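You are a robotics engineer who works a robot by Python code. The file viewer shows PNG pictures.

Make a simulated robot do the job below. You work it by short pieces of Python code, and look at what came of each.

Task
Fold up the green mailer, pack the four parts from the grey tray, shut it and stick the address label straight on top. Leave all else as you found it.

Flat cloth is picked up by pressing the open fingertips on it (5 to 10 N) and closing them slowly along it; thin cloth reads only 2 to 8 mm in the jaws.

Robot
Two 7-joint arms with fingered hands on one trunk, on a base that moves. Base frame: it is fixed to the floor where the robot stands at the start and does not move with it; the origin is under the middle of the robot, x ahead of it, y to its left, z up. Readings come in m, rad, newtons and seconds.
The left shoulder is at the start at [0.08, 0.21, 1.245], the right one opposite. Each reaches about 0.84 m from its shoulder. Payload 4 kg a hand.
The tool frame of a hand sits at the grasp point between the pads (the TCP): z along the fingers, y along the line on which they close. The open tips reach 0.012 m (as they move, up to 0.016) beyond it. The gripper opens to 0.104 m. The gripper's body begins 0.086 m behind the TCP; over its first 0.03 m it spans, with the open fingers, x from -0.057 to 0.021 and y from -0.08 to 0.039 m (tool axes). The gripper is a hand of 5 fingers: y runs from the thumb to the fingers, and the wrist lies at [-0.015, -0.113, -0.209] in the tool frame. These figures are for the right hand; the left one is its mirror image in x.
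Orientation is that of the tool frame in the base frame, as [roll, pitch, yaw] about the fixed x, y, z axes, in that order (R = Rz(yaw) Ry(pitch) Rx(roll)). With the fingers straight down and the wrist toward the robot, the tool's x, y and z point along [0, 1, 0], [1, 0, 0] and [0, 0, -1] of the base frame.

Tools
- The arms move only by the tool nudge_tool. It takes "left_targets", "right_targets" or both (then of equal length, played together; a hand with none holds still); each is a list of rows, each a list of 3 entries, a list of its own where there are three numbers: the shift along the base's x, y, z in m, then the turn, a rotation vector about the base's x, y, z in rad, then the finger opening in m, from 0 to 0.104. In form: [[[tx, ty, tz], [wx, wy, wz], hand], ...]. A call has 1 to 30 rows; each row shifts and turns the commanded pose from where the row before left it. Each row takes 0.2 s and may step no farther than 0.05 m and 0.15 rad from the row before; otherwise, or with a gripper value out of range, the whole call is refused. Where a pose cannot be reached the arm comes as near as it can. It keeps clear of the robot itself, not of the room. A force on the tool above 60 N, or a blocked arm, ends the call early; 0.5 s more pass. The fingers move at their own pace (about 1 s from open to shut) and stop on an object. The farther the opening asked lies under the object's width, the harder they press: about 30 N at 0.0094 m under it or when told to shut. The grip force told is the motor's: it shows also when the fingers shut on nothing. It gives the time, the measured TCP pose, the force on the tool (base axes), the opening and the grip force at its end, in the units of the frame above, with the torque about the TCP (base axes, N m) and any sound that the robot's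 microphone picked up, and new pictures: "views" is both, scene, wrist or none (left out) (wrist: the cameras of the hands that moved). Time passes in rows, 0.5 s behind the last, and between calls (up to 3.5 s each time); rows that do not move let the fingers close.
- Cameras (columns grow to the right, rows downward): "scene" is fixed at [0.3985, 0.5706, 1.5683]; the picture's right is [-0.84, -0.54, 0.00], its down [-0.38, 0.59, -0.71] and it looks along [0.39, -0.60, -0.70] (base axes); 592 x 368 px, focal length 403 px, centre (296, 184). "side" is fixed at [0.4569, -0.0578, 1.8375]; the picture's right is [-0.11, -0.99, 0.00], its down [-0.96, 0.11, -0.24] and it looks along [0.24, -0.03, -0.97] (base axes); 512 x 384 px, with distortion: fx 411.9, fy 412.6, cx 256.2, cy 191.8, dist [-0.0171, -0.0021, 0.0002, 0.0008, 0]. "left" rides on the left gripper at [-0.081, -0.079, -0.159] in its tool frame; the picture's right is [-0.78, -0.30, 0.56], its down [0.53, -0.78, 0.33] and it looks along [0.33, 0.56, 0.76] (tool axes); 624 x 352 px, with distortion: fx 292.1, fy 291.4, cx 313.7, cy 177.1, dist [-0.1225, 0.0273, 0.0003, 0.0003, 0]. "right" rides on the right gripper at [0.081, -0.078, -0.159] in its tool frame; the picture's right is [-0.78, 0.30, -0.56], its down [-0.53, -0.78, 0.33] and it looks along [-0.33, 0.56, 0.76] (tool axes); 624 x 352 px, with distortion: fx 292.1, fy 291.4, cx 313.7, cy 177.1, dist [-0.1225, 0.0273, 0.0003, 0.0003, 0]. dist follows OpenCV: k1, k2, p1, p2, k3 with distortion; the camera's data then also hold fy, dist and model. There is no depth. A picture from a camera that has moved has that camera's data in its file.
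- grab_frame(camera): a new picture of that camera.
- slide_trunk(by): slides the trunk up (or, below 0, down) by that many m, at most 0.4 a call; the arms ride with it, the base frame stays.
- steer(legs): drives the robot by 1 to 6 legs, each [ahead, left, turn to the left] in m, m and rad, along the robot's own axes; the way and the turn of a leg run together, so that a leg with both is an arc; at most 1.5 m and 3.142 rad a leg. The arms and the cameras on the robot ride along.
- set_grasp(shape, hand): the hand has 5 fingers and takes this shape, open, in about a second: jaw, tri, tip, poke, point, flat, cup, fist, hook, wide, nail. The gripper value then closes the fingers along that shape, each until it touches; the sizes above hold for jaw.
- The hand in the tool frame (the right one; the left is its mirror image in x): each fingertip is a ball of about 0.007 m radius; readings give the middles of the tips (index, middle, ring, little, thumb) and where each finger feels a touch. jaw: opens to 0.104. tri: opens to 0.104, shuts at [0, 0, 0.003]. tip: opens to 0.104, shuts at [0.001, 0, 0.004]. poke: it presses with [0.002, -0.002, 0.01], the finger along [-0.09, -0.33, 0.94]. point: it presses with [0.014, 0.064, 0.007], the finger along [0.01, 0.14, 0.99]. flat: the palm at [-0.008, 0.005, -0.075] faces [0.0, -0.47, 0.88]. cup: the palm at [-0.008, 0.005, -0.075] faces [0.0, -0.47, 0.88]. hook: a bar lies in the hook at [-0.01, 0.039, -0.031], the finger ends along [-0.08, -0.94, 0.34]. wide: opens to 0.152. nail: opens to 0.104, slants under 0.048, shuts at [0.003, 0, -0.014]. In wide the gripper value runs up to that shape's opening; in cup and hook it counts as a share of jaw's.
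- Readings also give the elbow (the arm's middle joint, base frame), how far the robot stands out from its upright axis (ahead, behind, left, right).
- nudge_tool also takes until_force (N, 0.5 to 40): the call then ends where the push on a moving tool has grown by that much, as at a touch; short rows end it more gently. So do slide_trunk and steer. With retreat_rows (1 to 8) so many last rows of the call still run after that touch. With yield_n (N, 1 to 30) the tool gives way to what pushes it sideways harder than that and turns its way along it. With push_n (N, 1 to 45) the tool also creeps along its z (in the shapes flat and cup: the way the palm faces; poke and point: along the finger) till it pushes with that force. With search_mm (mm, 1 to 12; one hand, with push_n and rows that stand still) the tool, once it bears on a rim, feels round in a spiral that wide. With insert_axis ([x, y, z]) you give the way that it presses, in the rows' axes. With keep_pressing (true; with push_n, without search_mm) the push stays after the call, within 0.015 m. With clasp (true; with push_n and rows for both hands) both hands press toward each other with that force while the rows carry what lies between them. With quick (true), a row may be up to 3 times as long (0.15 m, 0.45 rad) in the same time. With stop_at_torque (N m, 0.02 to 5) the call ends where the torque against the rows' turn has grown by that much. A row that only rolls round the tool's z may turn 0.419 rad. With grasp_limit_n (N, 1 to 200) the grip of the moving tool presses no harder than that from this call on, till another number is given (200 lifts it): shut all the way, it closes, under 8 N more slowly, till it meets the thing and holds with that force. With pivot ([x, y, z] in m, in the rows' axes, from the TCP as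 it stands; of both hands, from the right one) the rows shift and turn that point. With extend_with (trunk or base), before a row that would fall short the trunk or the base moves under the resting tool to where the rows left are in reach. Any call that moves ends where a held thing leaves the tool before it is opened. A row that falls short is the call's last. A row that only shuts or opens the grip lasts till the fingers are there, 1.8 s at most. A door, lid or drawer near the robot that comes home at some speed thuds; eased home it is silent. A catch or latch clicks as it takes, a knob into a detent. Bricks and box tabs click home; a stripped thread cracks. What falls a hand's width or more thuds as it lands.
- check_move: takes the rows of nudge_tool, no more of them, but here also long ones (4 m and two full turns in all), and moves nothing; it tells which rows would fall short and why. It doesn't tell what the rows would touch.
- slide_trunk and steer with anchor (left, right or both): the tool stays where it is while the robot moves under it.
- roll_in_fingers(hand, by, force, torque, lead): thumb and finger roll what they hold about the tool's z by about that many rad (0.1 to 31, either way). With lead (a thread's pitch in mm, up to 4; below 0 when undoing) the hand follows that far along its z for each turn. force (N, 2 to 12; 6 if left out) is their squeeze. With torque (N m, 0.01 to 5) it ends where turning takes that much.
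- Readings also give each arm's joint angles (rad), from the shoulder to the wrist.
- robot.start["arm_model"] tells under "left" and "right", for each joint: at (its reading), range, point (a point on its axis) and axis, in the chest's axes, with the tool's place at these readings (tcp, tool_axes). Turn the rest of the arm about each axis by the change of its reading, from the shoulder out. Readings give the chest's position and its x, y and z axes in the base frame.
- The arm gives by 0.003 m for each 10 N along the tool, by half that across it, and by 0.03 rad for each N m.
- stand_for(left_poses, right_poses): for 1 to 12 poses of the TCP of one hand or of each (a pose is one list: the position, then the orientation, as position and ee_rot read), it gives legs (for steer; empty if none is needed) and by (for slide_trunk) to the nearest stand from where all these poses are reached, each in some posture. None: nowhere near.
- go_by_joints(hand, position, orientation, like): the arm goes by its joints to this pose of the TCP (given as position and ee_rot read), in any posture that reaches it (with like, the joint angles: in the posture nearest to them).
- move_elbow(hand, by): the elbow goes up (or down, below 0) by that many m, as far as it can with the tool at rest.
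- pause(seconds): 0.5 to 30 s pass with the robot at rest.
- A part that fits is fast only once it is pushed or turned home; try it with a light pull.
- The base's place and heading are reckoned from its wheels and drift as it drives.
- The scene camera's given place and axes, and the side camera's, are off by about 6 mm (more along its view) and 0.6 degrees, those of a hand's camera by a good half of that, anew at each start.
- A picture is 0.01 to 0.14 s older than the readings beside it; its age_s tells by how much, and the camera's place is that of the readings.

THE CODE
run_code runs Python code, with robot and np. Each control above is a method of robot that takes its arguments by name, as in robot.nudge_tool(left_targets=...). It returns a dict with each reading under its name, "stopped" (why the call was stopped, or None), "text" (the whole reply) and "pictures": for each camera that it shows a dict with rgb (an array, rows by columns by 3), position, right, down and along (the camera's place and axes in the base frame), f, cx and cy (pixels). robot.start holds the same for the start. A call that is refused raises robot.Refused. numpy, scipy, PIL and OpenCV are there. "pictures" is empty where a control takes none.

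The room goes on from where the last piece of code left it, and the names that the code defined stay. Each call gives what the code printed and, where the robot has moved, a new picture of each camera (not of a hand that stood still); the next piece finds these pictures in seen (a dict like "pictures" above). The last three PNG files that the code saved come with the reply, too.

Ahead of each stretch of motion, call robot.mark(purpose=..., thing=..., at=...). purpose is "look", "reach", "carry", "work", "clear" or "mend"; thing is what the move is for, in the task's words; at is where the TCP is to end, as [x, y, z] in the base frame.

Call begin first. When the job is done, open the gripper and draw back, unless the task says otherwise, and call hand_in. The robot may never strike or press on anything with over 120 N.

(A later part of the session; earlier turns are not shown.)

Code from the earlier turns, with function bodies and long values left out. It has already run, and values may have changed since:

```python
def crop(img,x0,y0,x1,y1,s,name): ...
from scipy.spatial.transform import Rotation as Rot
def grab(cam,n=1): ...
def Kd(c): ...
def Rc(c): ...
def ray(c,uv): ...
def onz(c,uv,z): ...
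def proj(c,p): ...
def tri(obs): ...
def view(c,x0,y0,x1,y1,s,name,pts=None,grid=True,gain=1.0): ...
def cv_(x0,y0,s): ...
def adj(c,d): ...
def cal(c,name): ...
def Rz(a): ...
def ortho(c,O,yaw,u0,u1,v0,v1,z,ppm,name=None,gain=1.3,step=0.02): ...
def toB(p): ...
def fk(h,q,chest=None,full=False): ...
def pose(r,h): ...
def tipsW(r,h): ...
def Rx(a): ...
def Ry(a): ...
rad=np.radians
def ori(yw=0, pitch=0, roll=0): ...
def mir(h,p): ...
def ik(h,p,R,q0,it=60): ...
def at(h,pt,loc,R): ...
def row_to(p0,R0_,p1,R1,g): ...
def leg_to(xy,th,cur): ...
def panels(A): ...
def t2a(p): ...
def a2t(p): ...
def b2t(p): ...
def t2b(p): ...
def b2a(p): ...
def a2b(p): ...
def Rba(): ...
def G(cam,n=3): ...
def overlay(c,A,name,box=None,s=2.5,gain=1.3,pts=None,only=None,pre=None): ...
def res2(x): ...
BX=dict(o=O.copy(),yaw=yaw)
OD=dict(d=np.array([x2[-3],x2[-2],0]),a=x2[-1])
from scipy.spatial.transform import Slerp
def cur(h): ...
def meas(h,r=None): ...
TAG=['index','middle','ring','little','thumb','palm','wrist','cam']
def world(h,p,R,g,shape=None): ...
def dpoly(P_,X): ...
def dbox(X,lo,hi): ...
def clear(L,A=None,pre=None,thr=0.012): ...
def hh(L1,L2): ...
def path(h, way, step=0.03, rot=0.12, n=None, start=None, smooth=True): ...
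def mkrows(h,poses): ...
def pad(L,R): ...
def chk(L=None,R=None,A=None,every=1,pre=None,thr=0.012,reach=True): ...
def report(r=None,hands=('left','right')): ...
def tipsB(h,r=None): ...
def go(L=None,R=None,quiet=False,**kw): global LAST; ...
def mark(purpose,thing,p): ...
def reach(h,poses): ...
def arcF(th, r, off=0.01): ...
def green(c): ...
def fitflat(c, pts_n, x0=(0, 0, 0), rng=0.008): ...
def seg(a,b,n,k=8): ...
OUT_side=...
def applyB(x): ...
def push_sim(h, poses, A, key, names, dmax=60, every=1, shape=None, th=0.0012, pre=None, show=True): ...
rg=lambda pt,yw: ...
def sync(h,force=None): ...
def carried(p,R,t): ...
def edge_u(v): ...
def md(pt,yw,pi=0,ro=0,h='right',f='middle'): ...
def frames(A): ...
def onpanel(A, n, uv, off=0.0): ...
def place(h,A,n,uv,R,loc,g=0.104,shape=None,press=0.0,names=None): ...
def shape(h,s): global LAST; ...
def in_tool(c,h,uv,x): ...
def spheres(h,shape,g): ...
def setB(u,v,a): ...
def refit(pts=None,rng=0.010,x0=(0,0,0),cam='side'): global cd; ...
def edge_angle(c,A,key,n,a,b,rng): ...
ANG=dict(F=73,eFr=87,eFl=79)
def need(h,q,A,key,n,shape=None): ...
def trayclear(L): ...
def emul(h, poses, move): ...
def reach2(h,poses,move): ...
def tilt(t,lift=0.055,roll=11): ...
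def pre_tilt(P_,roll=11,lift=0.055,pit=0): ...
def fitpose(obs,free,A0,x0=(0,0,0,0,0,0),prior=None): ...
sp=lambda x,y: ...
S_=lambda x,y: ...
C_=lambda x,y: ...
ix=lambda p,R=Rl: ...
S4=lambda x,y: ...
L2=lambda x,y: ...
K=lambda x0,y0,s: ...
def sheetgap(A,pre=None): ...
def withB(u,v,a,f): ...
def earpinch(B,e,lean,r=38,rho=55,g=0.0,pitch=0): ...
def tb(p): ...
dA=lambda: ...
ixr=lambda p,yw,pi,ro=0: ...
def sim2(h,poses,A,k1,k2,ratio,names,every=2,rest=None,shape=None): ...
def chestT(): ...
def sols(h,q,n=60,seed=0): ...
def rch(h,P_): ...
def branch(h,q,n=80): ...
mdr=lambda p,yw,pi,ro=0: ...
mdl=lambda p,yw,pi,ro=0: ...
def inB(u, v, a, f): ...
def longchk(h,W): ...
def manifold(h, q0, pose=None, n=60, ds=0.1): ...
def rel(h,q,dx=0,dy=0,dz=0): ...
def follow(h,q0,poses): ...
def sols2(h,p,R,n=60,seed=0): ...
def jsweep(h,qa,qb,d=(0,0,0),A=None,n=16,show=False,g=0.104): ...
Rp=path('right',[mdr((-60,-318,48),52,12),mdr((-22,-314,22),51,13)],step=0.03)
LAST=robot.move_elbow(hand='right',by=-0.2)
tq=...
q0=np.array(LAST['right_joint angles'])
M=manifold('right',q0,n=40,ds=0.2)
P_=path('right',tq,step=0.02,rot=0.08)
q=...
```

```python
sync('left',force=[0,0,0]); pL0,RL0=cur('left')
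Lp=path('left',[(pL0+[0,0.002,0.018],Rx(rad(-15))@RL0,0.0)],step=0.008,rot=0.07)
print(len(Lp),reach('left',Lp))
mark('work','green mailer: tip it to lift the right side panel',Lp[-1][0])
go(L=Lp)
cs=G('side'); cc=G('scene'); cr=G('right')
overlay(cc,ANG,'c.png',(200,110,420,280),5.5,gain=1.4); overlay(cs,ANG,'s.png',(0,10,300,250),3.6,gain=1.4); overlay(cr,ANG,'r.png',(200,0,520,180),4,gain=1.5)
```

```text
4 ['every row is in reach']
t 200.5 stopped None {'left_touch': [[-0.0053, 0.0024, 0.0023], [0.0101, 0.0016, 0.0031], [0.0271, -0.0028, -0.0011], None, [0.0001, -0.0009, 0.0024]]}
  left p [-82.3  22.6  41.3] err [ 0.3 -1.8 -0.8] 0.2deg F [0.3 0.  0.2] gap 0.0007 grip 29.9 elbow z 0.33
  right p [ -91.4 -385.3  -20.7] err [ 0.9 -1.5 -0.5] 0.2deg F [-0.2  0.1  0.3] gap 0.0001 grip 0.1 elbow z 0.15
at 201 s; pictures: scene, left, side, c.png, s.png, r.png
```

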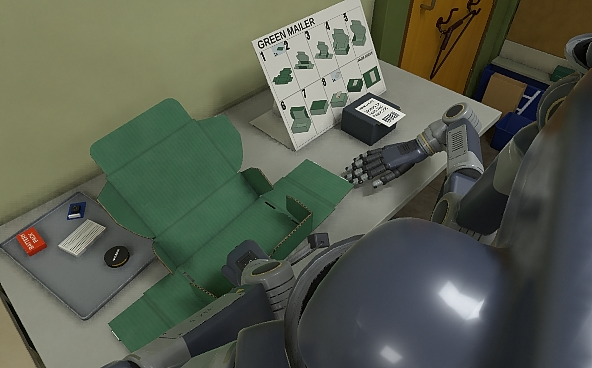

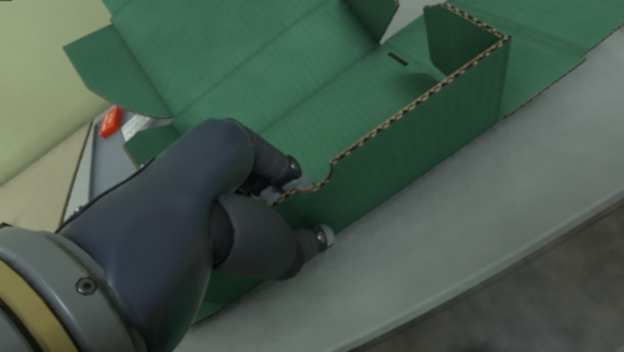

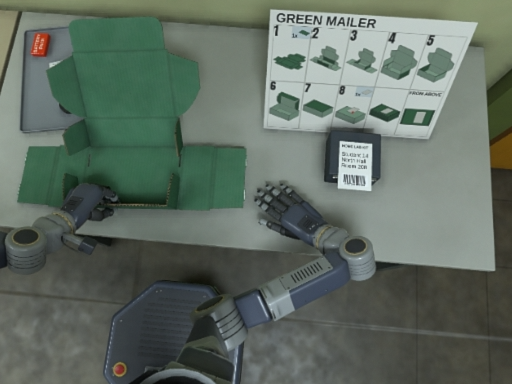

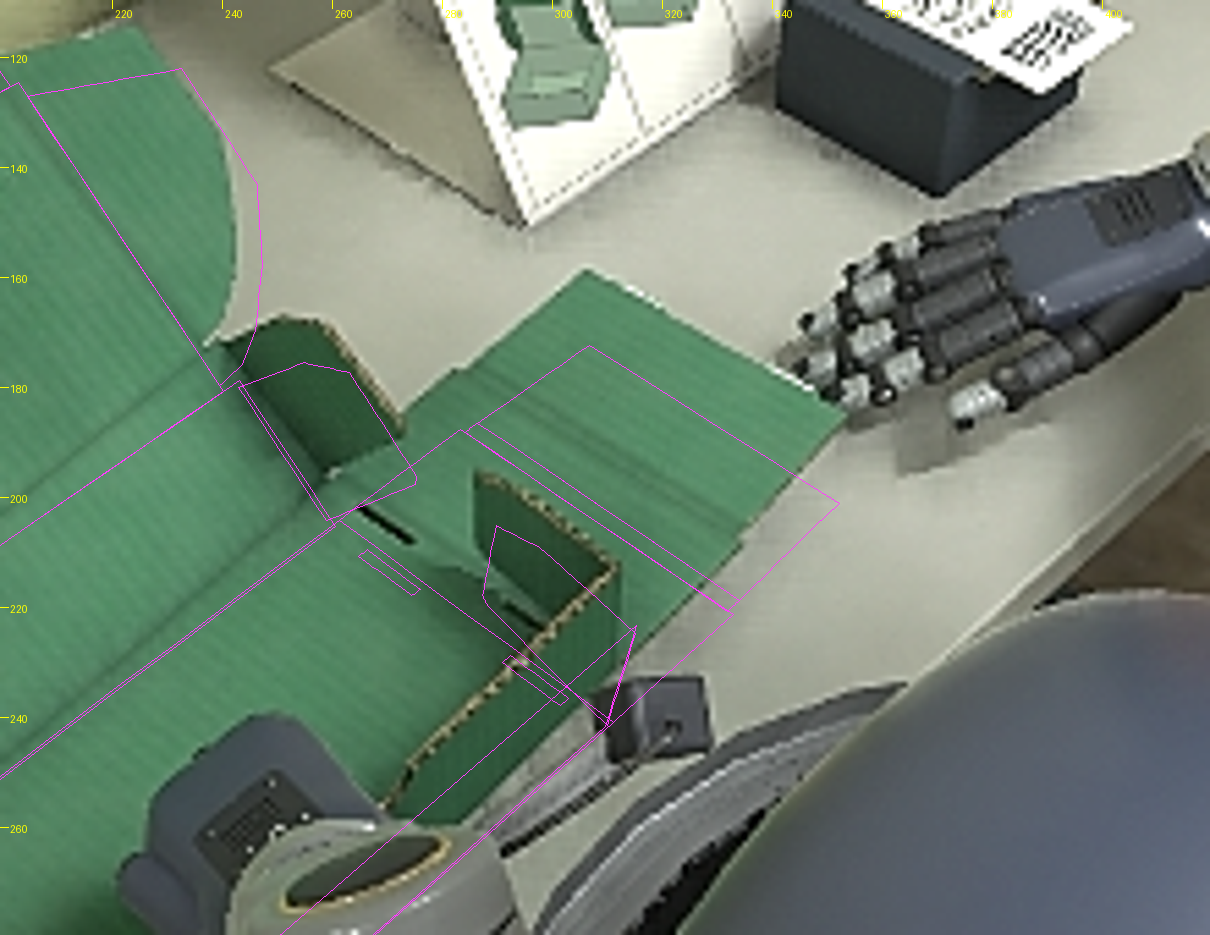

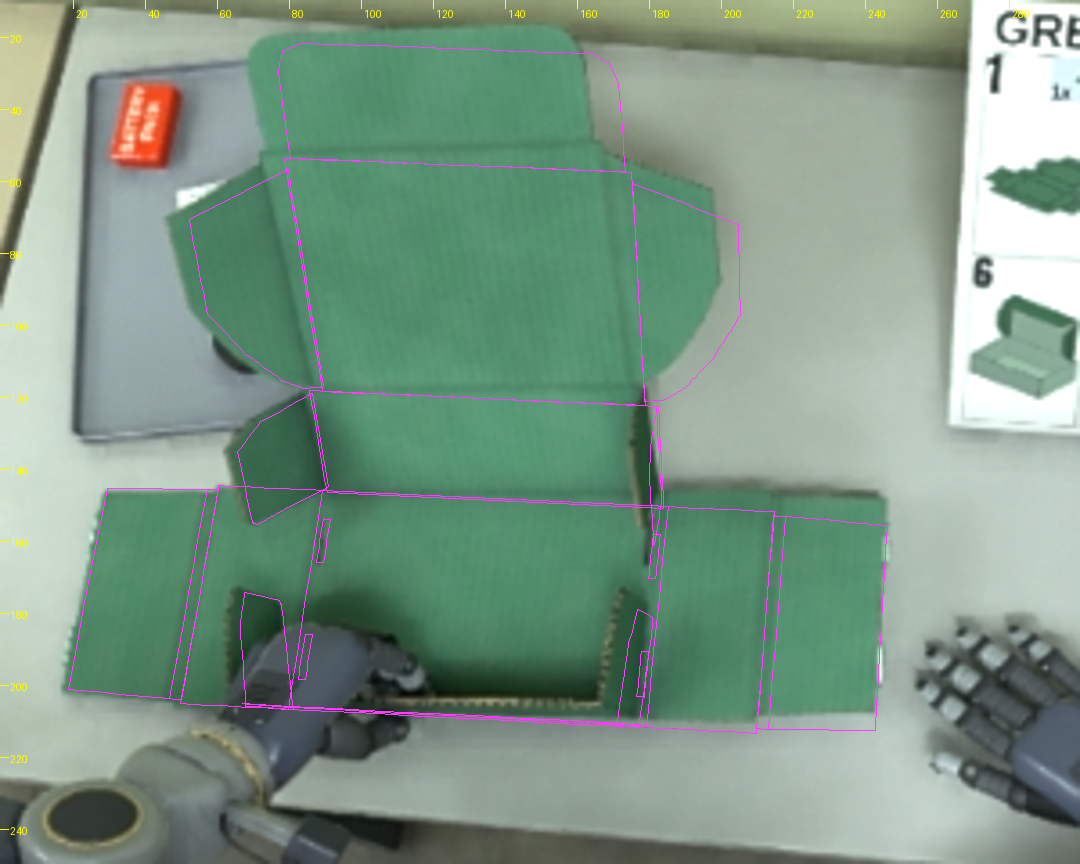

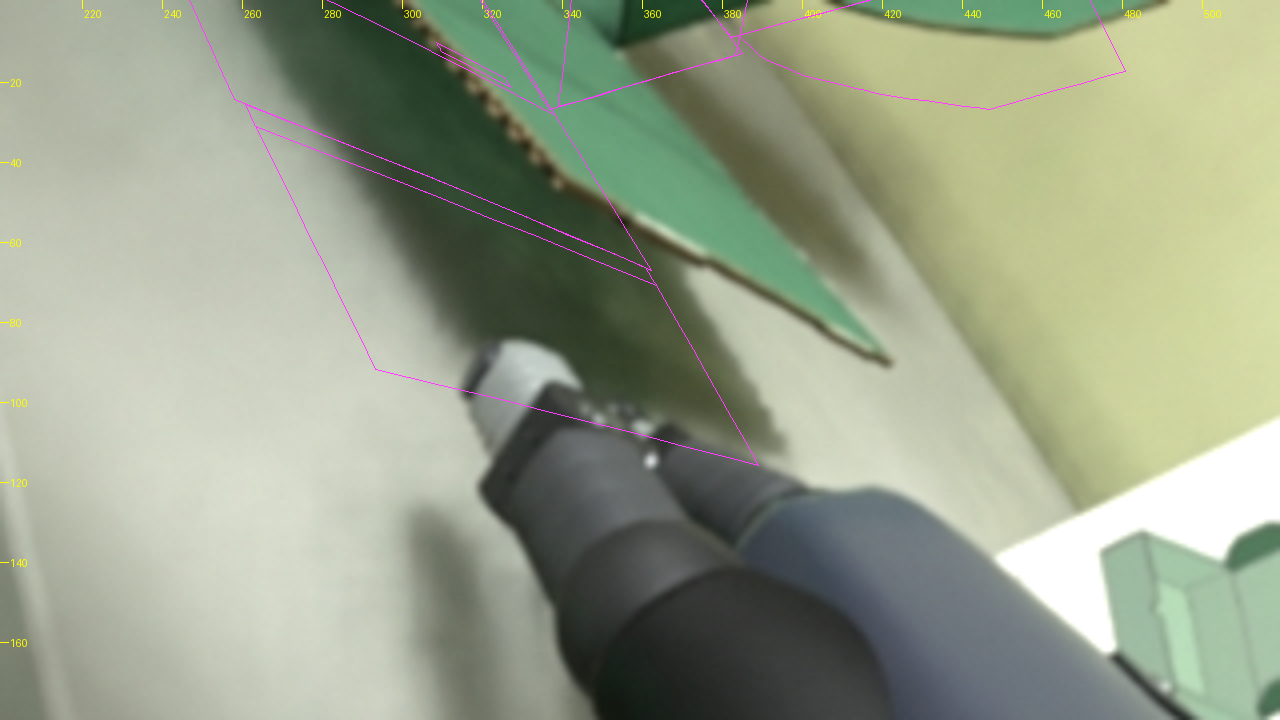

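```python
a,b,c_=K(0,10,3.6),K(200,110,5.5),K(200,0,4)
def T3(*o):
    r=tri(list(o)); return t2b(r[0] if isinstance(r,tuple) else r)
far=T3((cs,a(885,497)),(cc,b(586,268)),(cr,c_(890,362))); near=T3((cs,a(876,712)),(cc,b(848,410)),(cr,c_(562,180)))
print(np.round(far*1000),np.round(near*1000)); print(np.round(tipsB('right')*1000))
und=path('right',[mdr((-16,-290,13),56,13),mdr((-6,-244,12),66,13)],step=0.02)
E=np.linspace(near,far,30)
for q in und:
    W=world('right',*q); d=np.linalg.norm(W[:,None,:3]-E[None],axis=2).min(1)-W[:,3]; print(TAG[int(W[d.argmin(),4])],np.round(d.min()*1000),clear(W,None,None,0.02))
print(reach('right',und))
```

```text
[  77. -278.   46.] [ -70. -280.   53.]
[[ -45. -311.   21.]
 [ -22. -315.   18.]
 [ -10. -337.   24.]
 [  -8. -369.   31.]
 [ -96. -325.   38.]]
index 28.0 {'table': 'middle 12'}
index 21.0 {'table': 'middle 8'}
index 16.0 {'table': 'middle 7'}
index 11.0 {'table': 'middle 7'}
['every row is in reach']
at 201 s; pictures: scene, side
```

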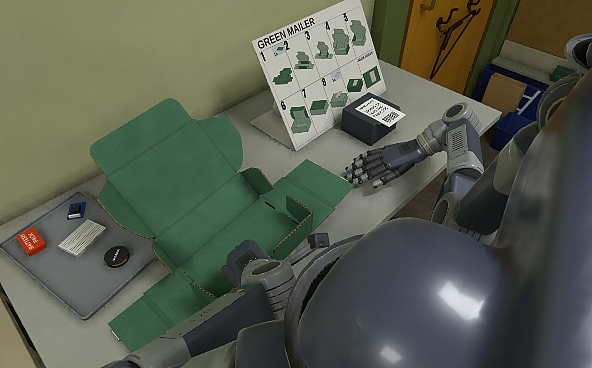

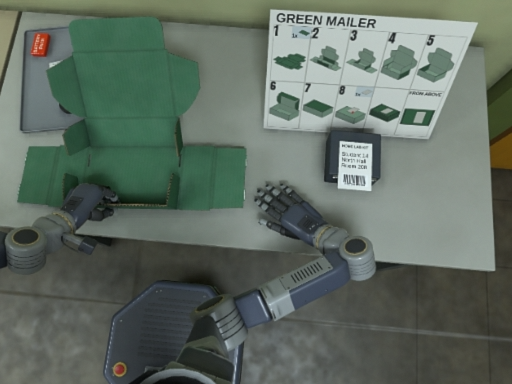

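```python
und=path('right',[mdr((-16,-290,16),56,13),mdr((-4,-243,15),66,13)],step=0.02)
mark('reach','green mailer: under the right side panel',und[-1][0])
go(R=und,quiet=True)
Lp=path('left',[(pL0+[0,0,0.0005],Rx(rad(-3))@RL0,0.0)],step=0.008,rot=0.08)
mark('carry','green mailer',Lp[-1][0])
go(L=Lp+[(Lp[-1][0],Lp[-1][1],0.05)])
print(np.round(tipsB('right')*1000))
OUT_left=[p for p in OUT_side if p[0][1]>0]
refit(pts=OUT_left)
cs=G('side'); cc=G('scene'); cl=G('left')
Ax=dict(ANG,Sr=12)
overlay(cc,Ax,'c.png',(80,90,400,350),3.8,gain=1.4); overlay(cs,Ax,'s.png',(0,10,300,250),3.6,gain=1.4); overlay(cl,Ax,'l.png',None,2,gain=1.5)
```

```text
t 204.2 stopped None {'left_touch': [None, [0.0066, 0.0308, 0.012], None, None, None], 'right_touch': [[0.0131, 0.0739, -0.0673], None, None, None, None]}
  left p [-82.5  21.8  23.9] err [ 0.1 -0.6 -0.7] 0.2deg F [ 0.1 -0.4  0.2] gap 0.0499 grip 0.1 elbow z 0.31
  right p [ -53.7 -328.7  -26.1] err [0.1 0.  1.1] 0.0deg F [-0.2 -0.6  0.2] gap 0.0001 grip 0.1 elbow z 0.15
[[ -28. -242.   28.]
 [  -5. -243.   13.]
 [  12. -261.   19.]
 [  23. -292.   25.]
 [ -73. -272.   32.]]
shift [-4.   6.2 -0.9] (20, 0.5824032566543946) box [  1.6 116.   -1. ] 1.4
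at 204 s; pictures: scene, right, left, side, c.png, s.png, l.png
```

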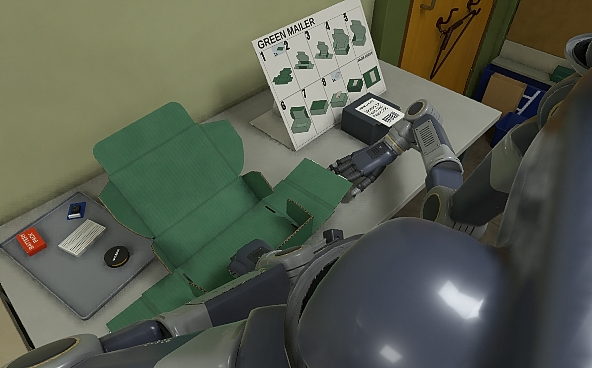

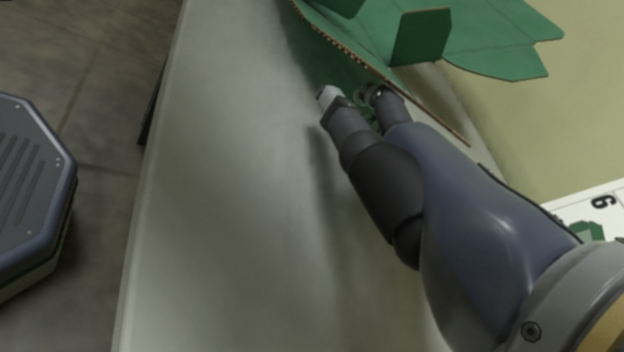

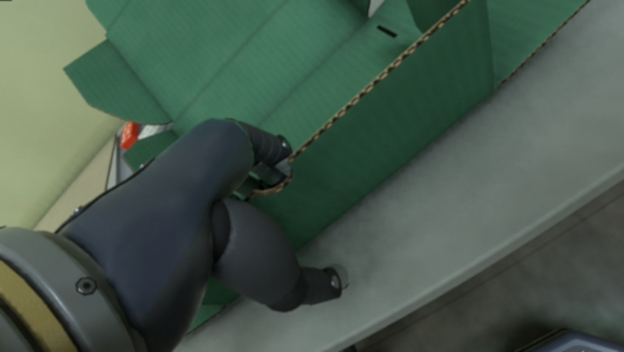

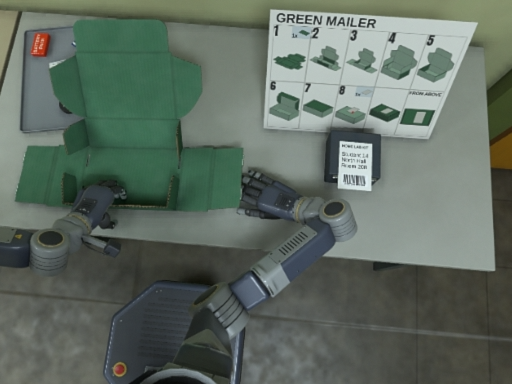

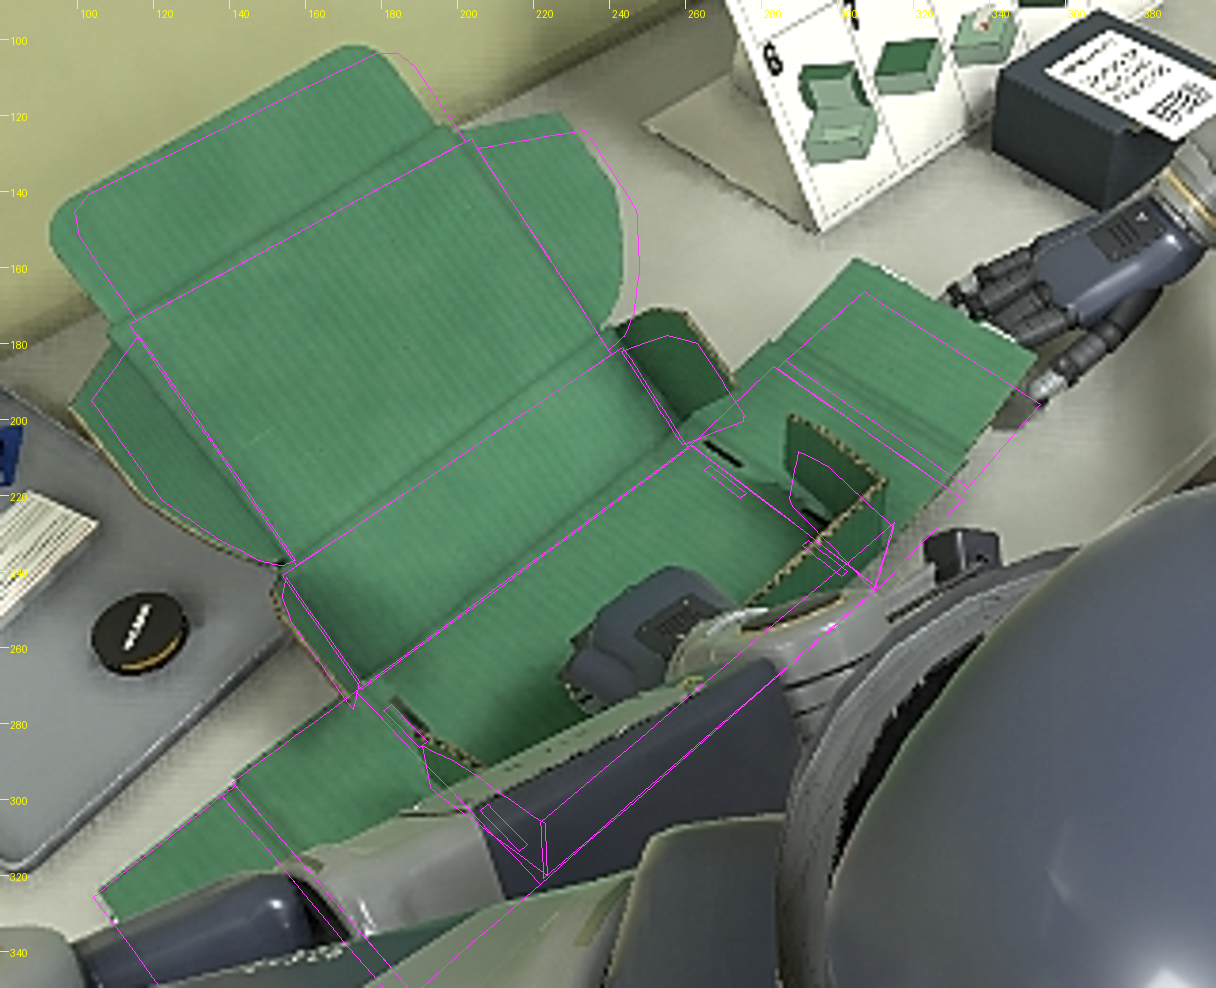

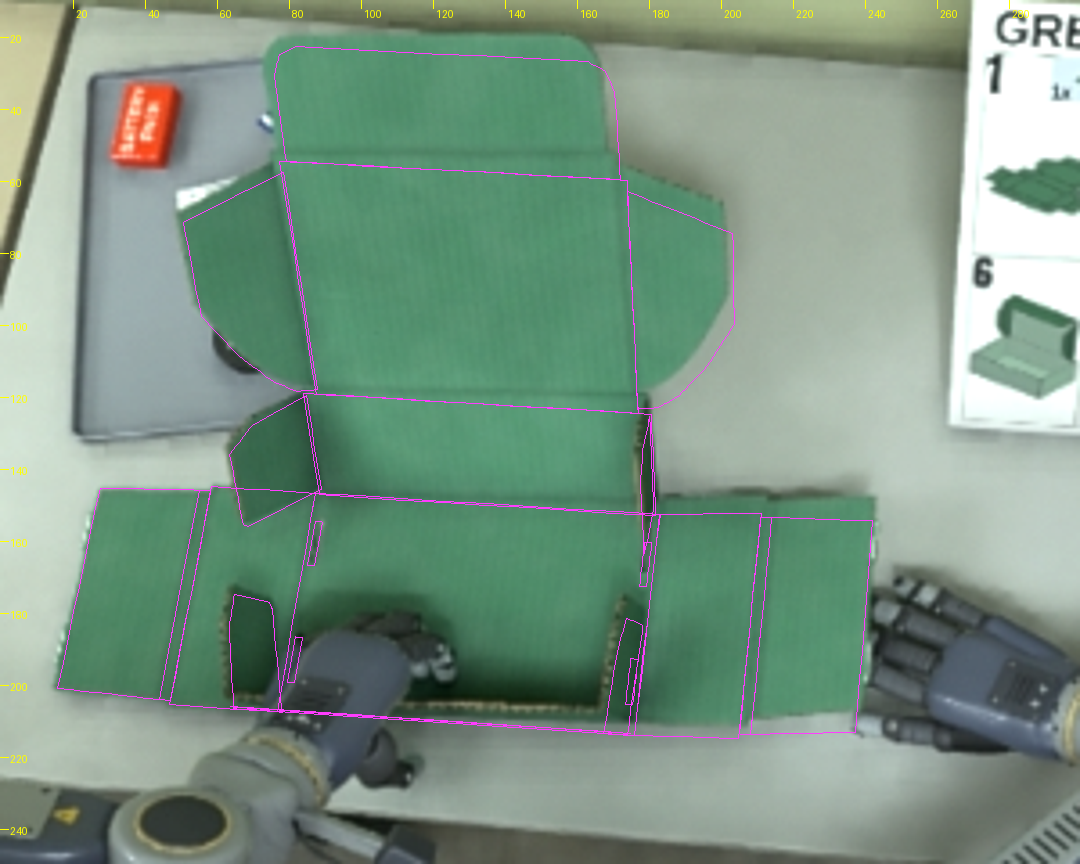

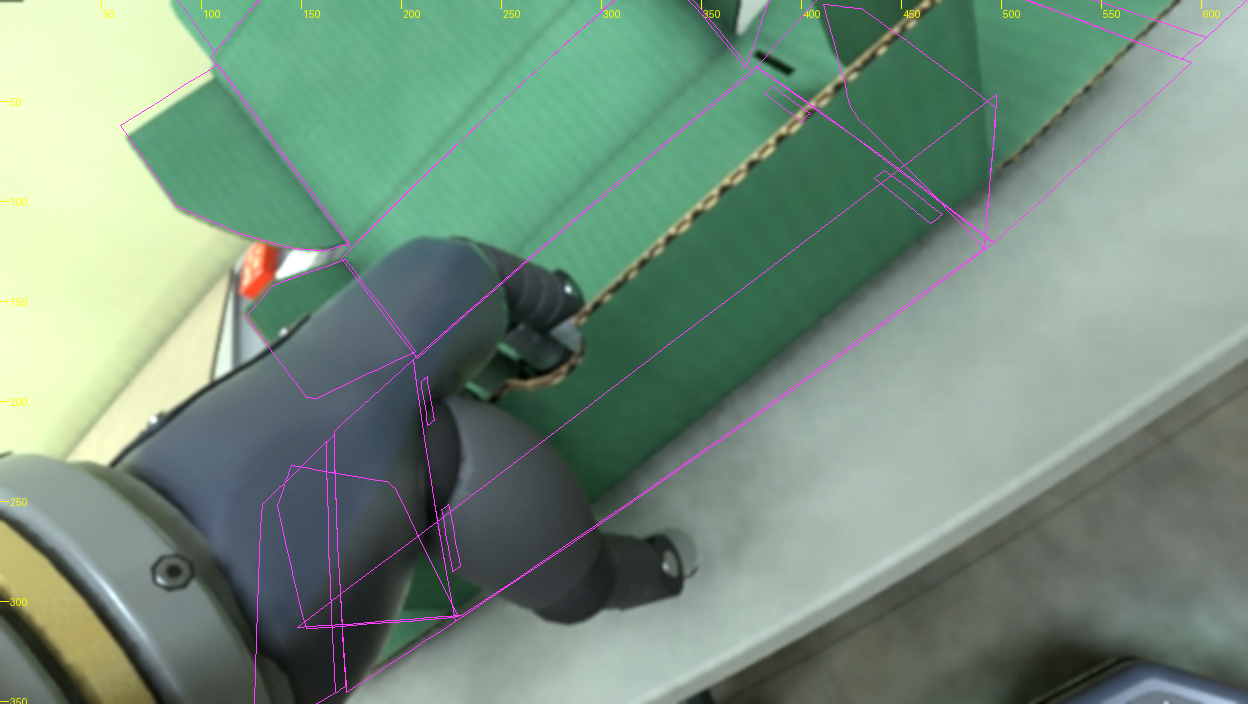

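```python
ANG.update(B=43,eBl=72,Dl=48)
for lean in(35,42,50):
    q=earpinch(43,72,lean,r=18,rho=54,g=0.044); qf=earpinch(92,112,lean,r=18,rho=54)
    print(lean,np.round(q[0]*1000),clear(world('left',*q),ANG,None,0.015),'|',np.round(qf[0]*1000),clear(world('left',*qf),dict(ANG,B=92,eBl=112),None,0.012))
    pre=(q[0]-q[1][:,2]*0.06,q[1],0.044); up=(cur('left')[0]+[0,0,0.085],cur('left')[1],0.05)
    print('   ',rch('left',[up,pre,q,earpinch(68,92,lean,r=18,rho=54),qf]),{k:v[:2] for k,v in branch('left',qf,30).items() if 'q6-' in k})
    M=frames(dict(B=92,eBl=112))['eBl']; tp=np.array(LAST['left_fingertips'])*[1,0,1]; print('   ',np.round(((tp@qf[1].T+qf[0])-M[:3,3])@M[:3,:3]*1000)[:,:2].tolist())
print(LAST['right_fingertips'])
```

```text
35 [ 57. 136.  48.] {'Dl': 'palm 10'} | [ 28. 100.  15.] {'table': 'index 3', 'base': 'index 1', 'eFl': 'thumb -2', 'eBl': 'index -1', 'Sl': 'thumb 10'}
    every row is in reach {'q2+q6-': (np.float64(0.03), [0.64, 1.48, -2.53, 1.69, -0.45, -0.57, 1.38]), 'q2+q6-in': (np.float64(0.47), [-1.39, 0.39, 1.78, 1.69, 0.37, -1.1, -1.97]), 'q2-q6-': (np.float64(0.88), [0.6, -0.01, -0.58, 1.69, 0.5, -0.93, -1.56])}
    [[91.0, 177.0], [100.0, 162.0], [113.0, 151.0], [131.0, 146.0], [94.0, 172.0]]
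42 [ 57. 136.  48.] {} | [ 28. 100.  15.] {'table': 'index 3', 'base': 'index 1', 'eFl': 'thumb -2', 'eBl': 'index -1', 'Sl': 'thumb 10'}
    every row is in reach {'q2+q6-': (np.float64(0.03), [0.65, 1.41, -2.54, 1.7, -0.5, -0.72, 1.28]), 'q2+q6-in': (np.float64(0.47), [-1.4, 0.61, 2.0, 1.7, 0.39, -1.05, -2.36]), 'q2-q6-': (np.float64(0.86), [-0.2, -0.08, 0.17, 1.7, 0.5, -0.76, -1.61]), 'q2-q6-in': (np.float64(0.05), [1.82, -0.71, -1.11, 1.7, 0.35, -1.09, -2.47])}
    [[90.0, 176.0], [102.0, 163.0], [116.0, 153.0], [134.0, 150.0], [95.0, 172.0]]
50 [ 57. 136.  48.] {} | [ 28. 100.  15.] {'table': 'index 3', 'base': 'index 1', 'F': 'wrist 0', 'eFl': 'thumb -1', 'eBl': 'index -1', 'Sl': 'thumb 10'}
    every row is in reach {'q2+q6-': (np.float64(0.03), [0.69, 1.3, -2.53, 1.69, -0.59, -0.86, 1.17]), 'q2+q6-in': (np.float64(0.28), [-1.39, 0.74, 2.16, 1.69, 0.52, -1.0, -2.72]), 'q2-q6-': (np.float64(0.87), [-0.47, -0.16, 0.35, 1.69, 0.5, -0.53, -1.63]), 'q2-q6-in': (np.float64(0.26), [1.61, -0.61, -1.02, 1.69, 0.56, -0.92, -2.55])}
    [[90.0, 175.0], [103.0, 163.0], [119.0, 156.0], [137.0, 156.0], [95.0, 171.0]]
[[0.0118, 0.0997, -0.0321], [-0.0099, 0.1041, -0.0156], [-0.0324, 0.0968, -0.0238], [-0.0547, 0.0747, -0.0356], [0.0412, 0.0562, -0.047]]
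at 204 s; pictures: scene, side
```

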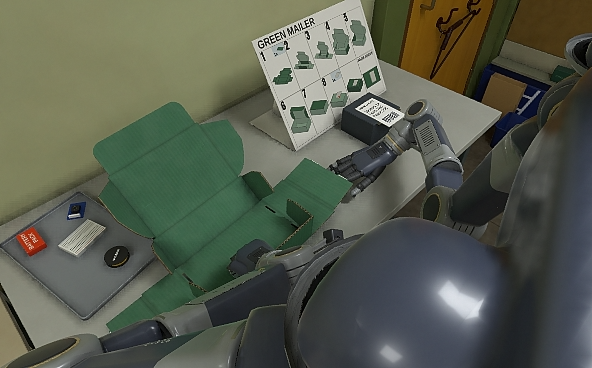

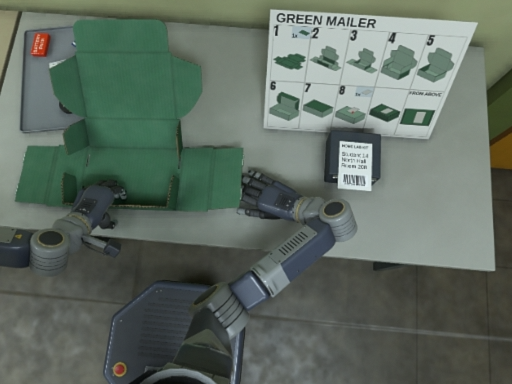

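```python
c,Rc_=chestT(); q0=np.array(LAST['left_joint angles']); print(q0)
lean=38
q=earpinch(43,72,lean,r=19,rho=54,g=0.044); qm=earpinch(68,92,lean,r=19,rho=54); qf=earpinch(92,112,lean,r=19,rho=54)
pre=(q[0]-q[1][:,2]*0.06,q[1],0.044); up=(cur('left')[0]+[0,0,0.085],cur('left')[1],0.05)
qq=q0; st=None
for nm,x in(('up',up),('pre',pre),('grip',q),('mid',qm),('fin',qf)):
    P_=path('left',[x],step=0.02,rot=0.08,start=st); st=x
    qq,w=follow('left',qq,[rel('left',y) for y in P_]); M=manifold('left',qq,n=45,ds=0.2); j=np.argmin([m[1][2] for m in M])
    print(nm,np.round(qq,2),round(w,4),'| ends',np.round(M[0][0][:3],2),np.round(M[-1][0][:3],2),'lowest',np.round(M[j][0],2))
```

```text
[ 0.663  1.108 -2.229  1.95   0.075 -1.21   1.784]
up [ 0.66  1.27 -2.02  2.14  0.32 -1.33  1.68] 0.0 | ends [ 0.11  1.93 -2.55] [ 1.78  0.05 -2.29] lowest [ 1.78  0.05 -2.29  2.14 -0.2  -1.42  0.41]
pre [ 0.39  1.5  -2.57  0.48  0.12  1.57  1.11] 0.0002 | ends [ 0.39  1.5  -2.57] [0.22 1.06 0.14] lowest [ 0.27  1.06 -0.05  0.48 -2.31  1.98  1.32]
grip [ 0.36  1.36 -2.57  0.4   0.11  1.52  1.06] 0.0 | ends [ 0.36  1.36 -2.57] [0.16 1.   0.39] lowest [ 0.25  0.99 -0.04  0.4  -2.35  1.87  1.22]
mid [ 0.63  1.66 -2.5   1.4   0.12  0.38  0.89] 0.0001 | ends [ 0.59  1.68 -2.56] [-0.41  0.54  0.89] lowest [ 0.18  0.41  0.    1.4  -2.48  1.61  1.44]
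fin [ 0.94  1.19 -2.26  1.7  -0.22 -0.5   0.65] 0.0 | ends [ 0.61  1.48 -2.57] [ 1.85  0.13 -1.95] lowest [ 1.85  0.13 -1.95  1.7   0.51 -0.8  -1.43]
at 204 s; pictures: none, as the robot has not moved
```

```python
for l0,l1,pt in((56,42,0),(62,42,0),(62,40,-12),(62,40,12)):
    q=earpinch(43,72,l0,r=20,rho=54,g=0.044,pitch=pt); qm=earpinch(68,92,(l0+l1)/2,r=20,rho=54,pitch=pt); qf=earpinch(92,112,l1,r=20,rho=54,pitch=pt)
    pre=(q[0]-q[1][:,2]*0.06,q[1],0.044); qq=q0; st=None; print(l0,l1,pt,clear(world('left',*q),ANG,None,0.012),clear(world('left',*qf),dict(ANG,B=92,eBl=112),None,0.012))
    for nm,x in(('up',up),('pre',pre),('grip',q),('mid',qm),('fin',qf)):
        P_=path('left',[x],step=0.02,rot=0.08,start=st); st=x
        qq,w=follow('left',qq,[rel('left',y) for y in P_]); print('   ',nm,np.round(qq,2),round(w,4))
    print('   ',rch('left',[up,pre,q,qm,qf]))
```

```text
56 42 0 {} {'table': 'index 5', 'base': 'index 3', 'eFl': 'thumb -2', 'eBl': 'index -1', 'Sl': 'thumb 12'}
    up [ 0.66  1.27 -2.02  2.14  0.32 -1.33  1.68] 0.0
    pre [ 0.7   1.63 -2.36  1.03 -0.    1.11  0.89] 0.0
    grip [ 0.63  1.47 -2.38  0.88 -0.01  1.09  0.84] 0.0
    mid [ 0.79  1.56 -2.37  1.53 -0.05  0.16  0.77] 0.0
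    fin [ 0.97  1.13 -2.26  1.71 -0.33 -0.55  0.63] 0.0
    every row is in reach
62 42 0 {} {'table': 'index 5', 'base': 'index 3', 'eFl': 'thumb -2', 'eBl': 'index -1', 'Sl': 'thumb 12'}
    up [ 0.66  1.27 -2.02  2.14  0.32 -1.33  1.68] 0.0
    pre [ 0.83  1.59 -2.25  1.16 -0.12  0.99  0.85] 0.0
    grip [ 0.73  1.44 -2.26  0.99 -0.13  0.98  0.8 ] 0.0
    mid [ 0.84  1.52 -2.34  1.56 -0.19  0.12  0.81] 0.0
    fin [ 0.93  1.17 -2.3   1.71 -0.37 -0.57  0.74] 0.0
    every row is in reach
62 40 -12 {} {'table': 'index 4', 'base': 'index 2', 'eFl': 'thumb 8', 'eBl': 'index -2'}
    up [ 0.66  1.27 -2.02  2.14  0.32 -1.33  1.68] 0.0
    pre [ 0.67  1.82 -2.48  1.35  0.1   0.72  0.84] 0.0
    grip [ 0.61  1.64 -2.5   1.18  0.08  0.71  0.79] 0.0
    mid [ 0.59  1.69 -2.51  1.63  0.11 -0.13  0.82] 0.0
    fin [ 0.59  1.38 -2.39  1.72 -0.01 -0.83  0.9 ] 0.0
    every row is in reach
62 40 12 {} {'table': 'index 6', 'base': 'index 4', 'eFl': 'thumb -10', 'eBl': 'little -5', 'Sl': 'thumb 11'}
    up [ 0.66  1.27 -2.02  2.14  0.32 -1.33  1.68] 0.0
    pre [ 0.85  1.37 -2.05  0.89 -0.24  1.31  0.82] 0.0
    grip [ 0.73  1.24 -2.05  0.73 -0.24  1.29  0.76] 0.0
    mid [ 0.99  1.32 -2.16  1.4  -0.37  0.46  0.78] 0.0
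    fin [ 1.2   1.01 -2.19  1.63 -0.52 -0.13  0.61] 0.0
    every row is in reach
at 204 s; pictures: scene, side
```

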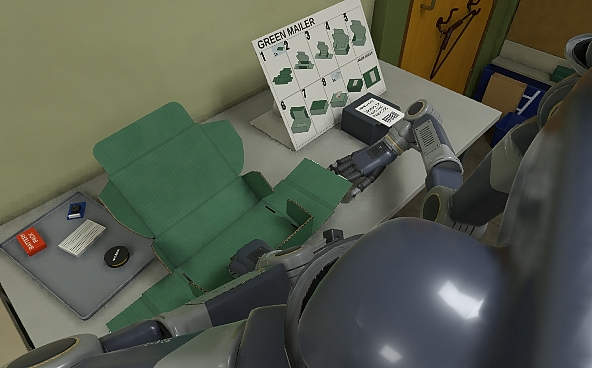

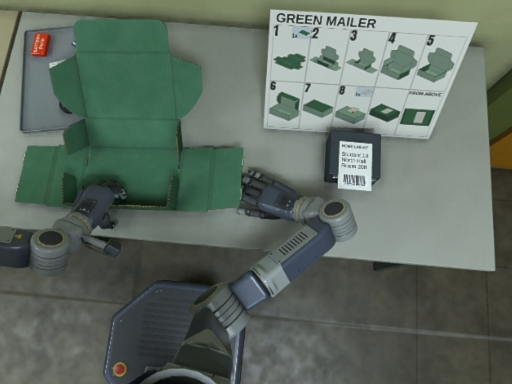

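```python
q=earpinch(43,72,58,r=20,rho=54,g=0.048); pre=(q[0]-q[1][:,2]*0.062+[0,0.006,0],q[1],0.048)
pl,Rl_=cur('left')
Lp=path('left',[(pl+[0.006,0,0.05],Rl_,0.055),(pl+[0.008,0.005,0.095],Rl_,0.055),(np.array([-0.02,0.10,0.135]),Slerp([0,1],Rot.from_matrix([Rl_,pre[1]]))(0.55).as_matrix(),0.05),pre],step=0.03,rot=0.12)
print([clear(world('left',*x),ANG,None,0.015) for x in Lp],reach('left',Lp))
mark('reach','green mailer: left back ear',q[0])
go(L=Lp); print(LAST['left_joint angles'])
cs=G('side'); cc=G('scene'); cl=G('left')
view(cs,0,10,300,250,3.6,'s.png',gain=1.4); view(cc,80,90,400,350,3.8,'c.png',gain=1.4); view(cl,0,0,624,352,2,'l.png',gain=1.5)
```

```text
[{'F': 'thumb 13'}, {'F': 'thumb 10'}, {}, {}, {}, {}, {}, {}, {}, {}, {}, {}, {}, {}, {}, {}, {}] ['every row is in reach']
t 209.4 stopped None {}
  left p [ 47.4 158.7 106.8] err [-1.1 -0.  -2. ] 0.3deg F [ 0.2  1.1 -0.1] gap 0.0475 grip 0.0 elbow z 0.33
  right p [ -45.1 -334.5  -25.2] err [-0.4  1.1  2. ] 0.0deg F [-0.  -0.4 -0.4] gap 0.0957 grip 0.1 elbow z 0.16
[0.929, 1.208, -1.578, 1.086, 2.168, -1.295, -1.847]
at 209 s; pictures: scene, right, left, side, s.png, c.png, l.png
```

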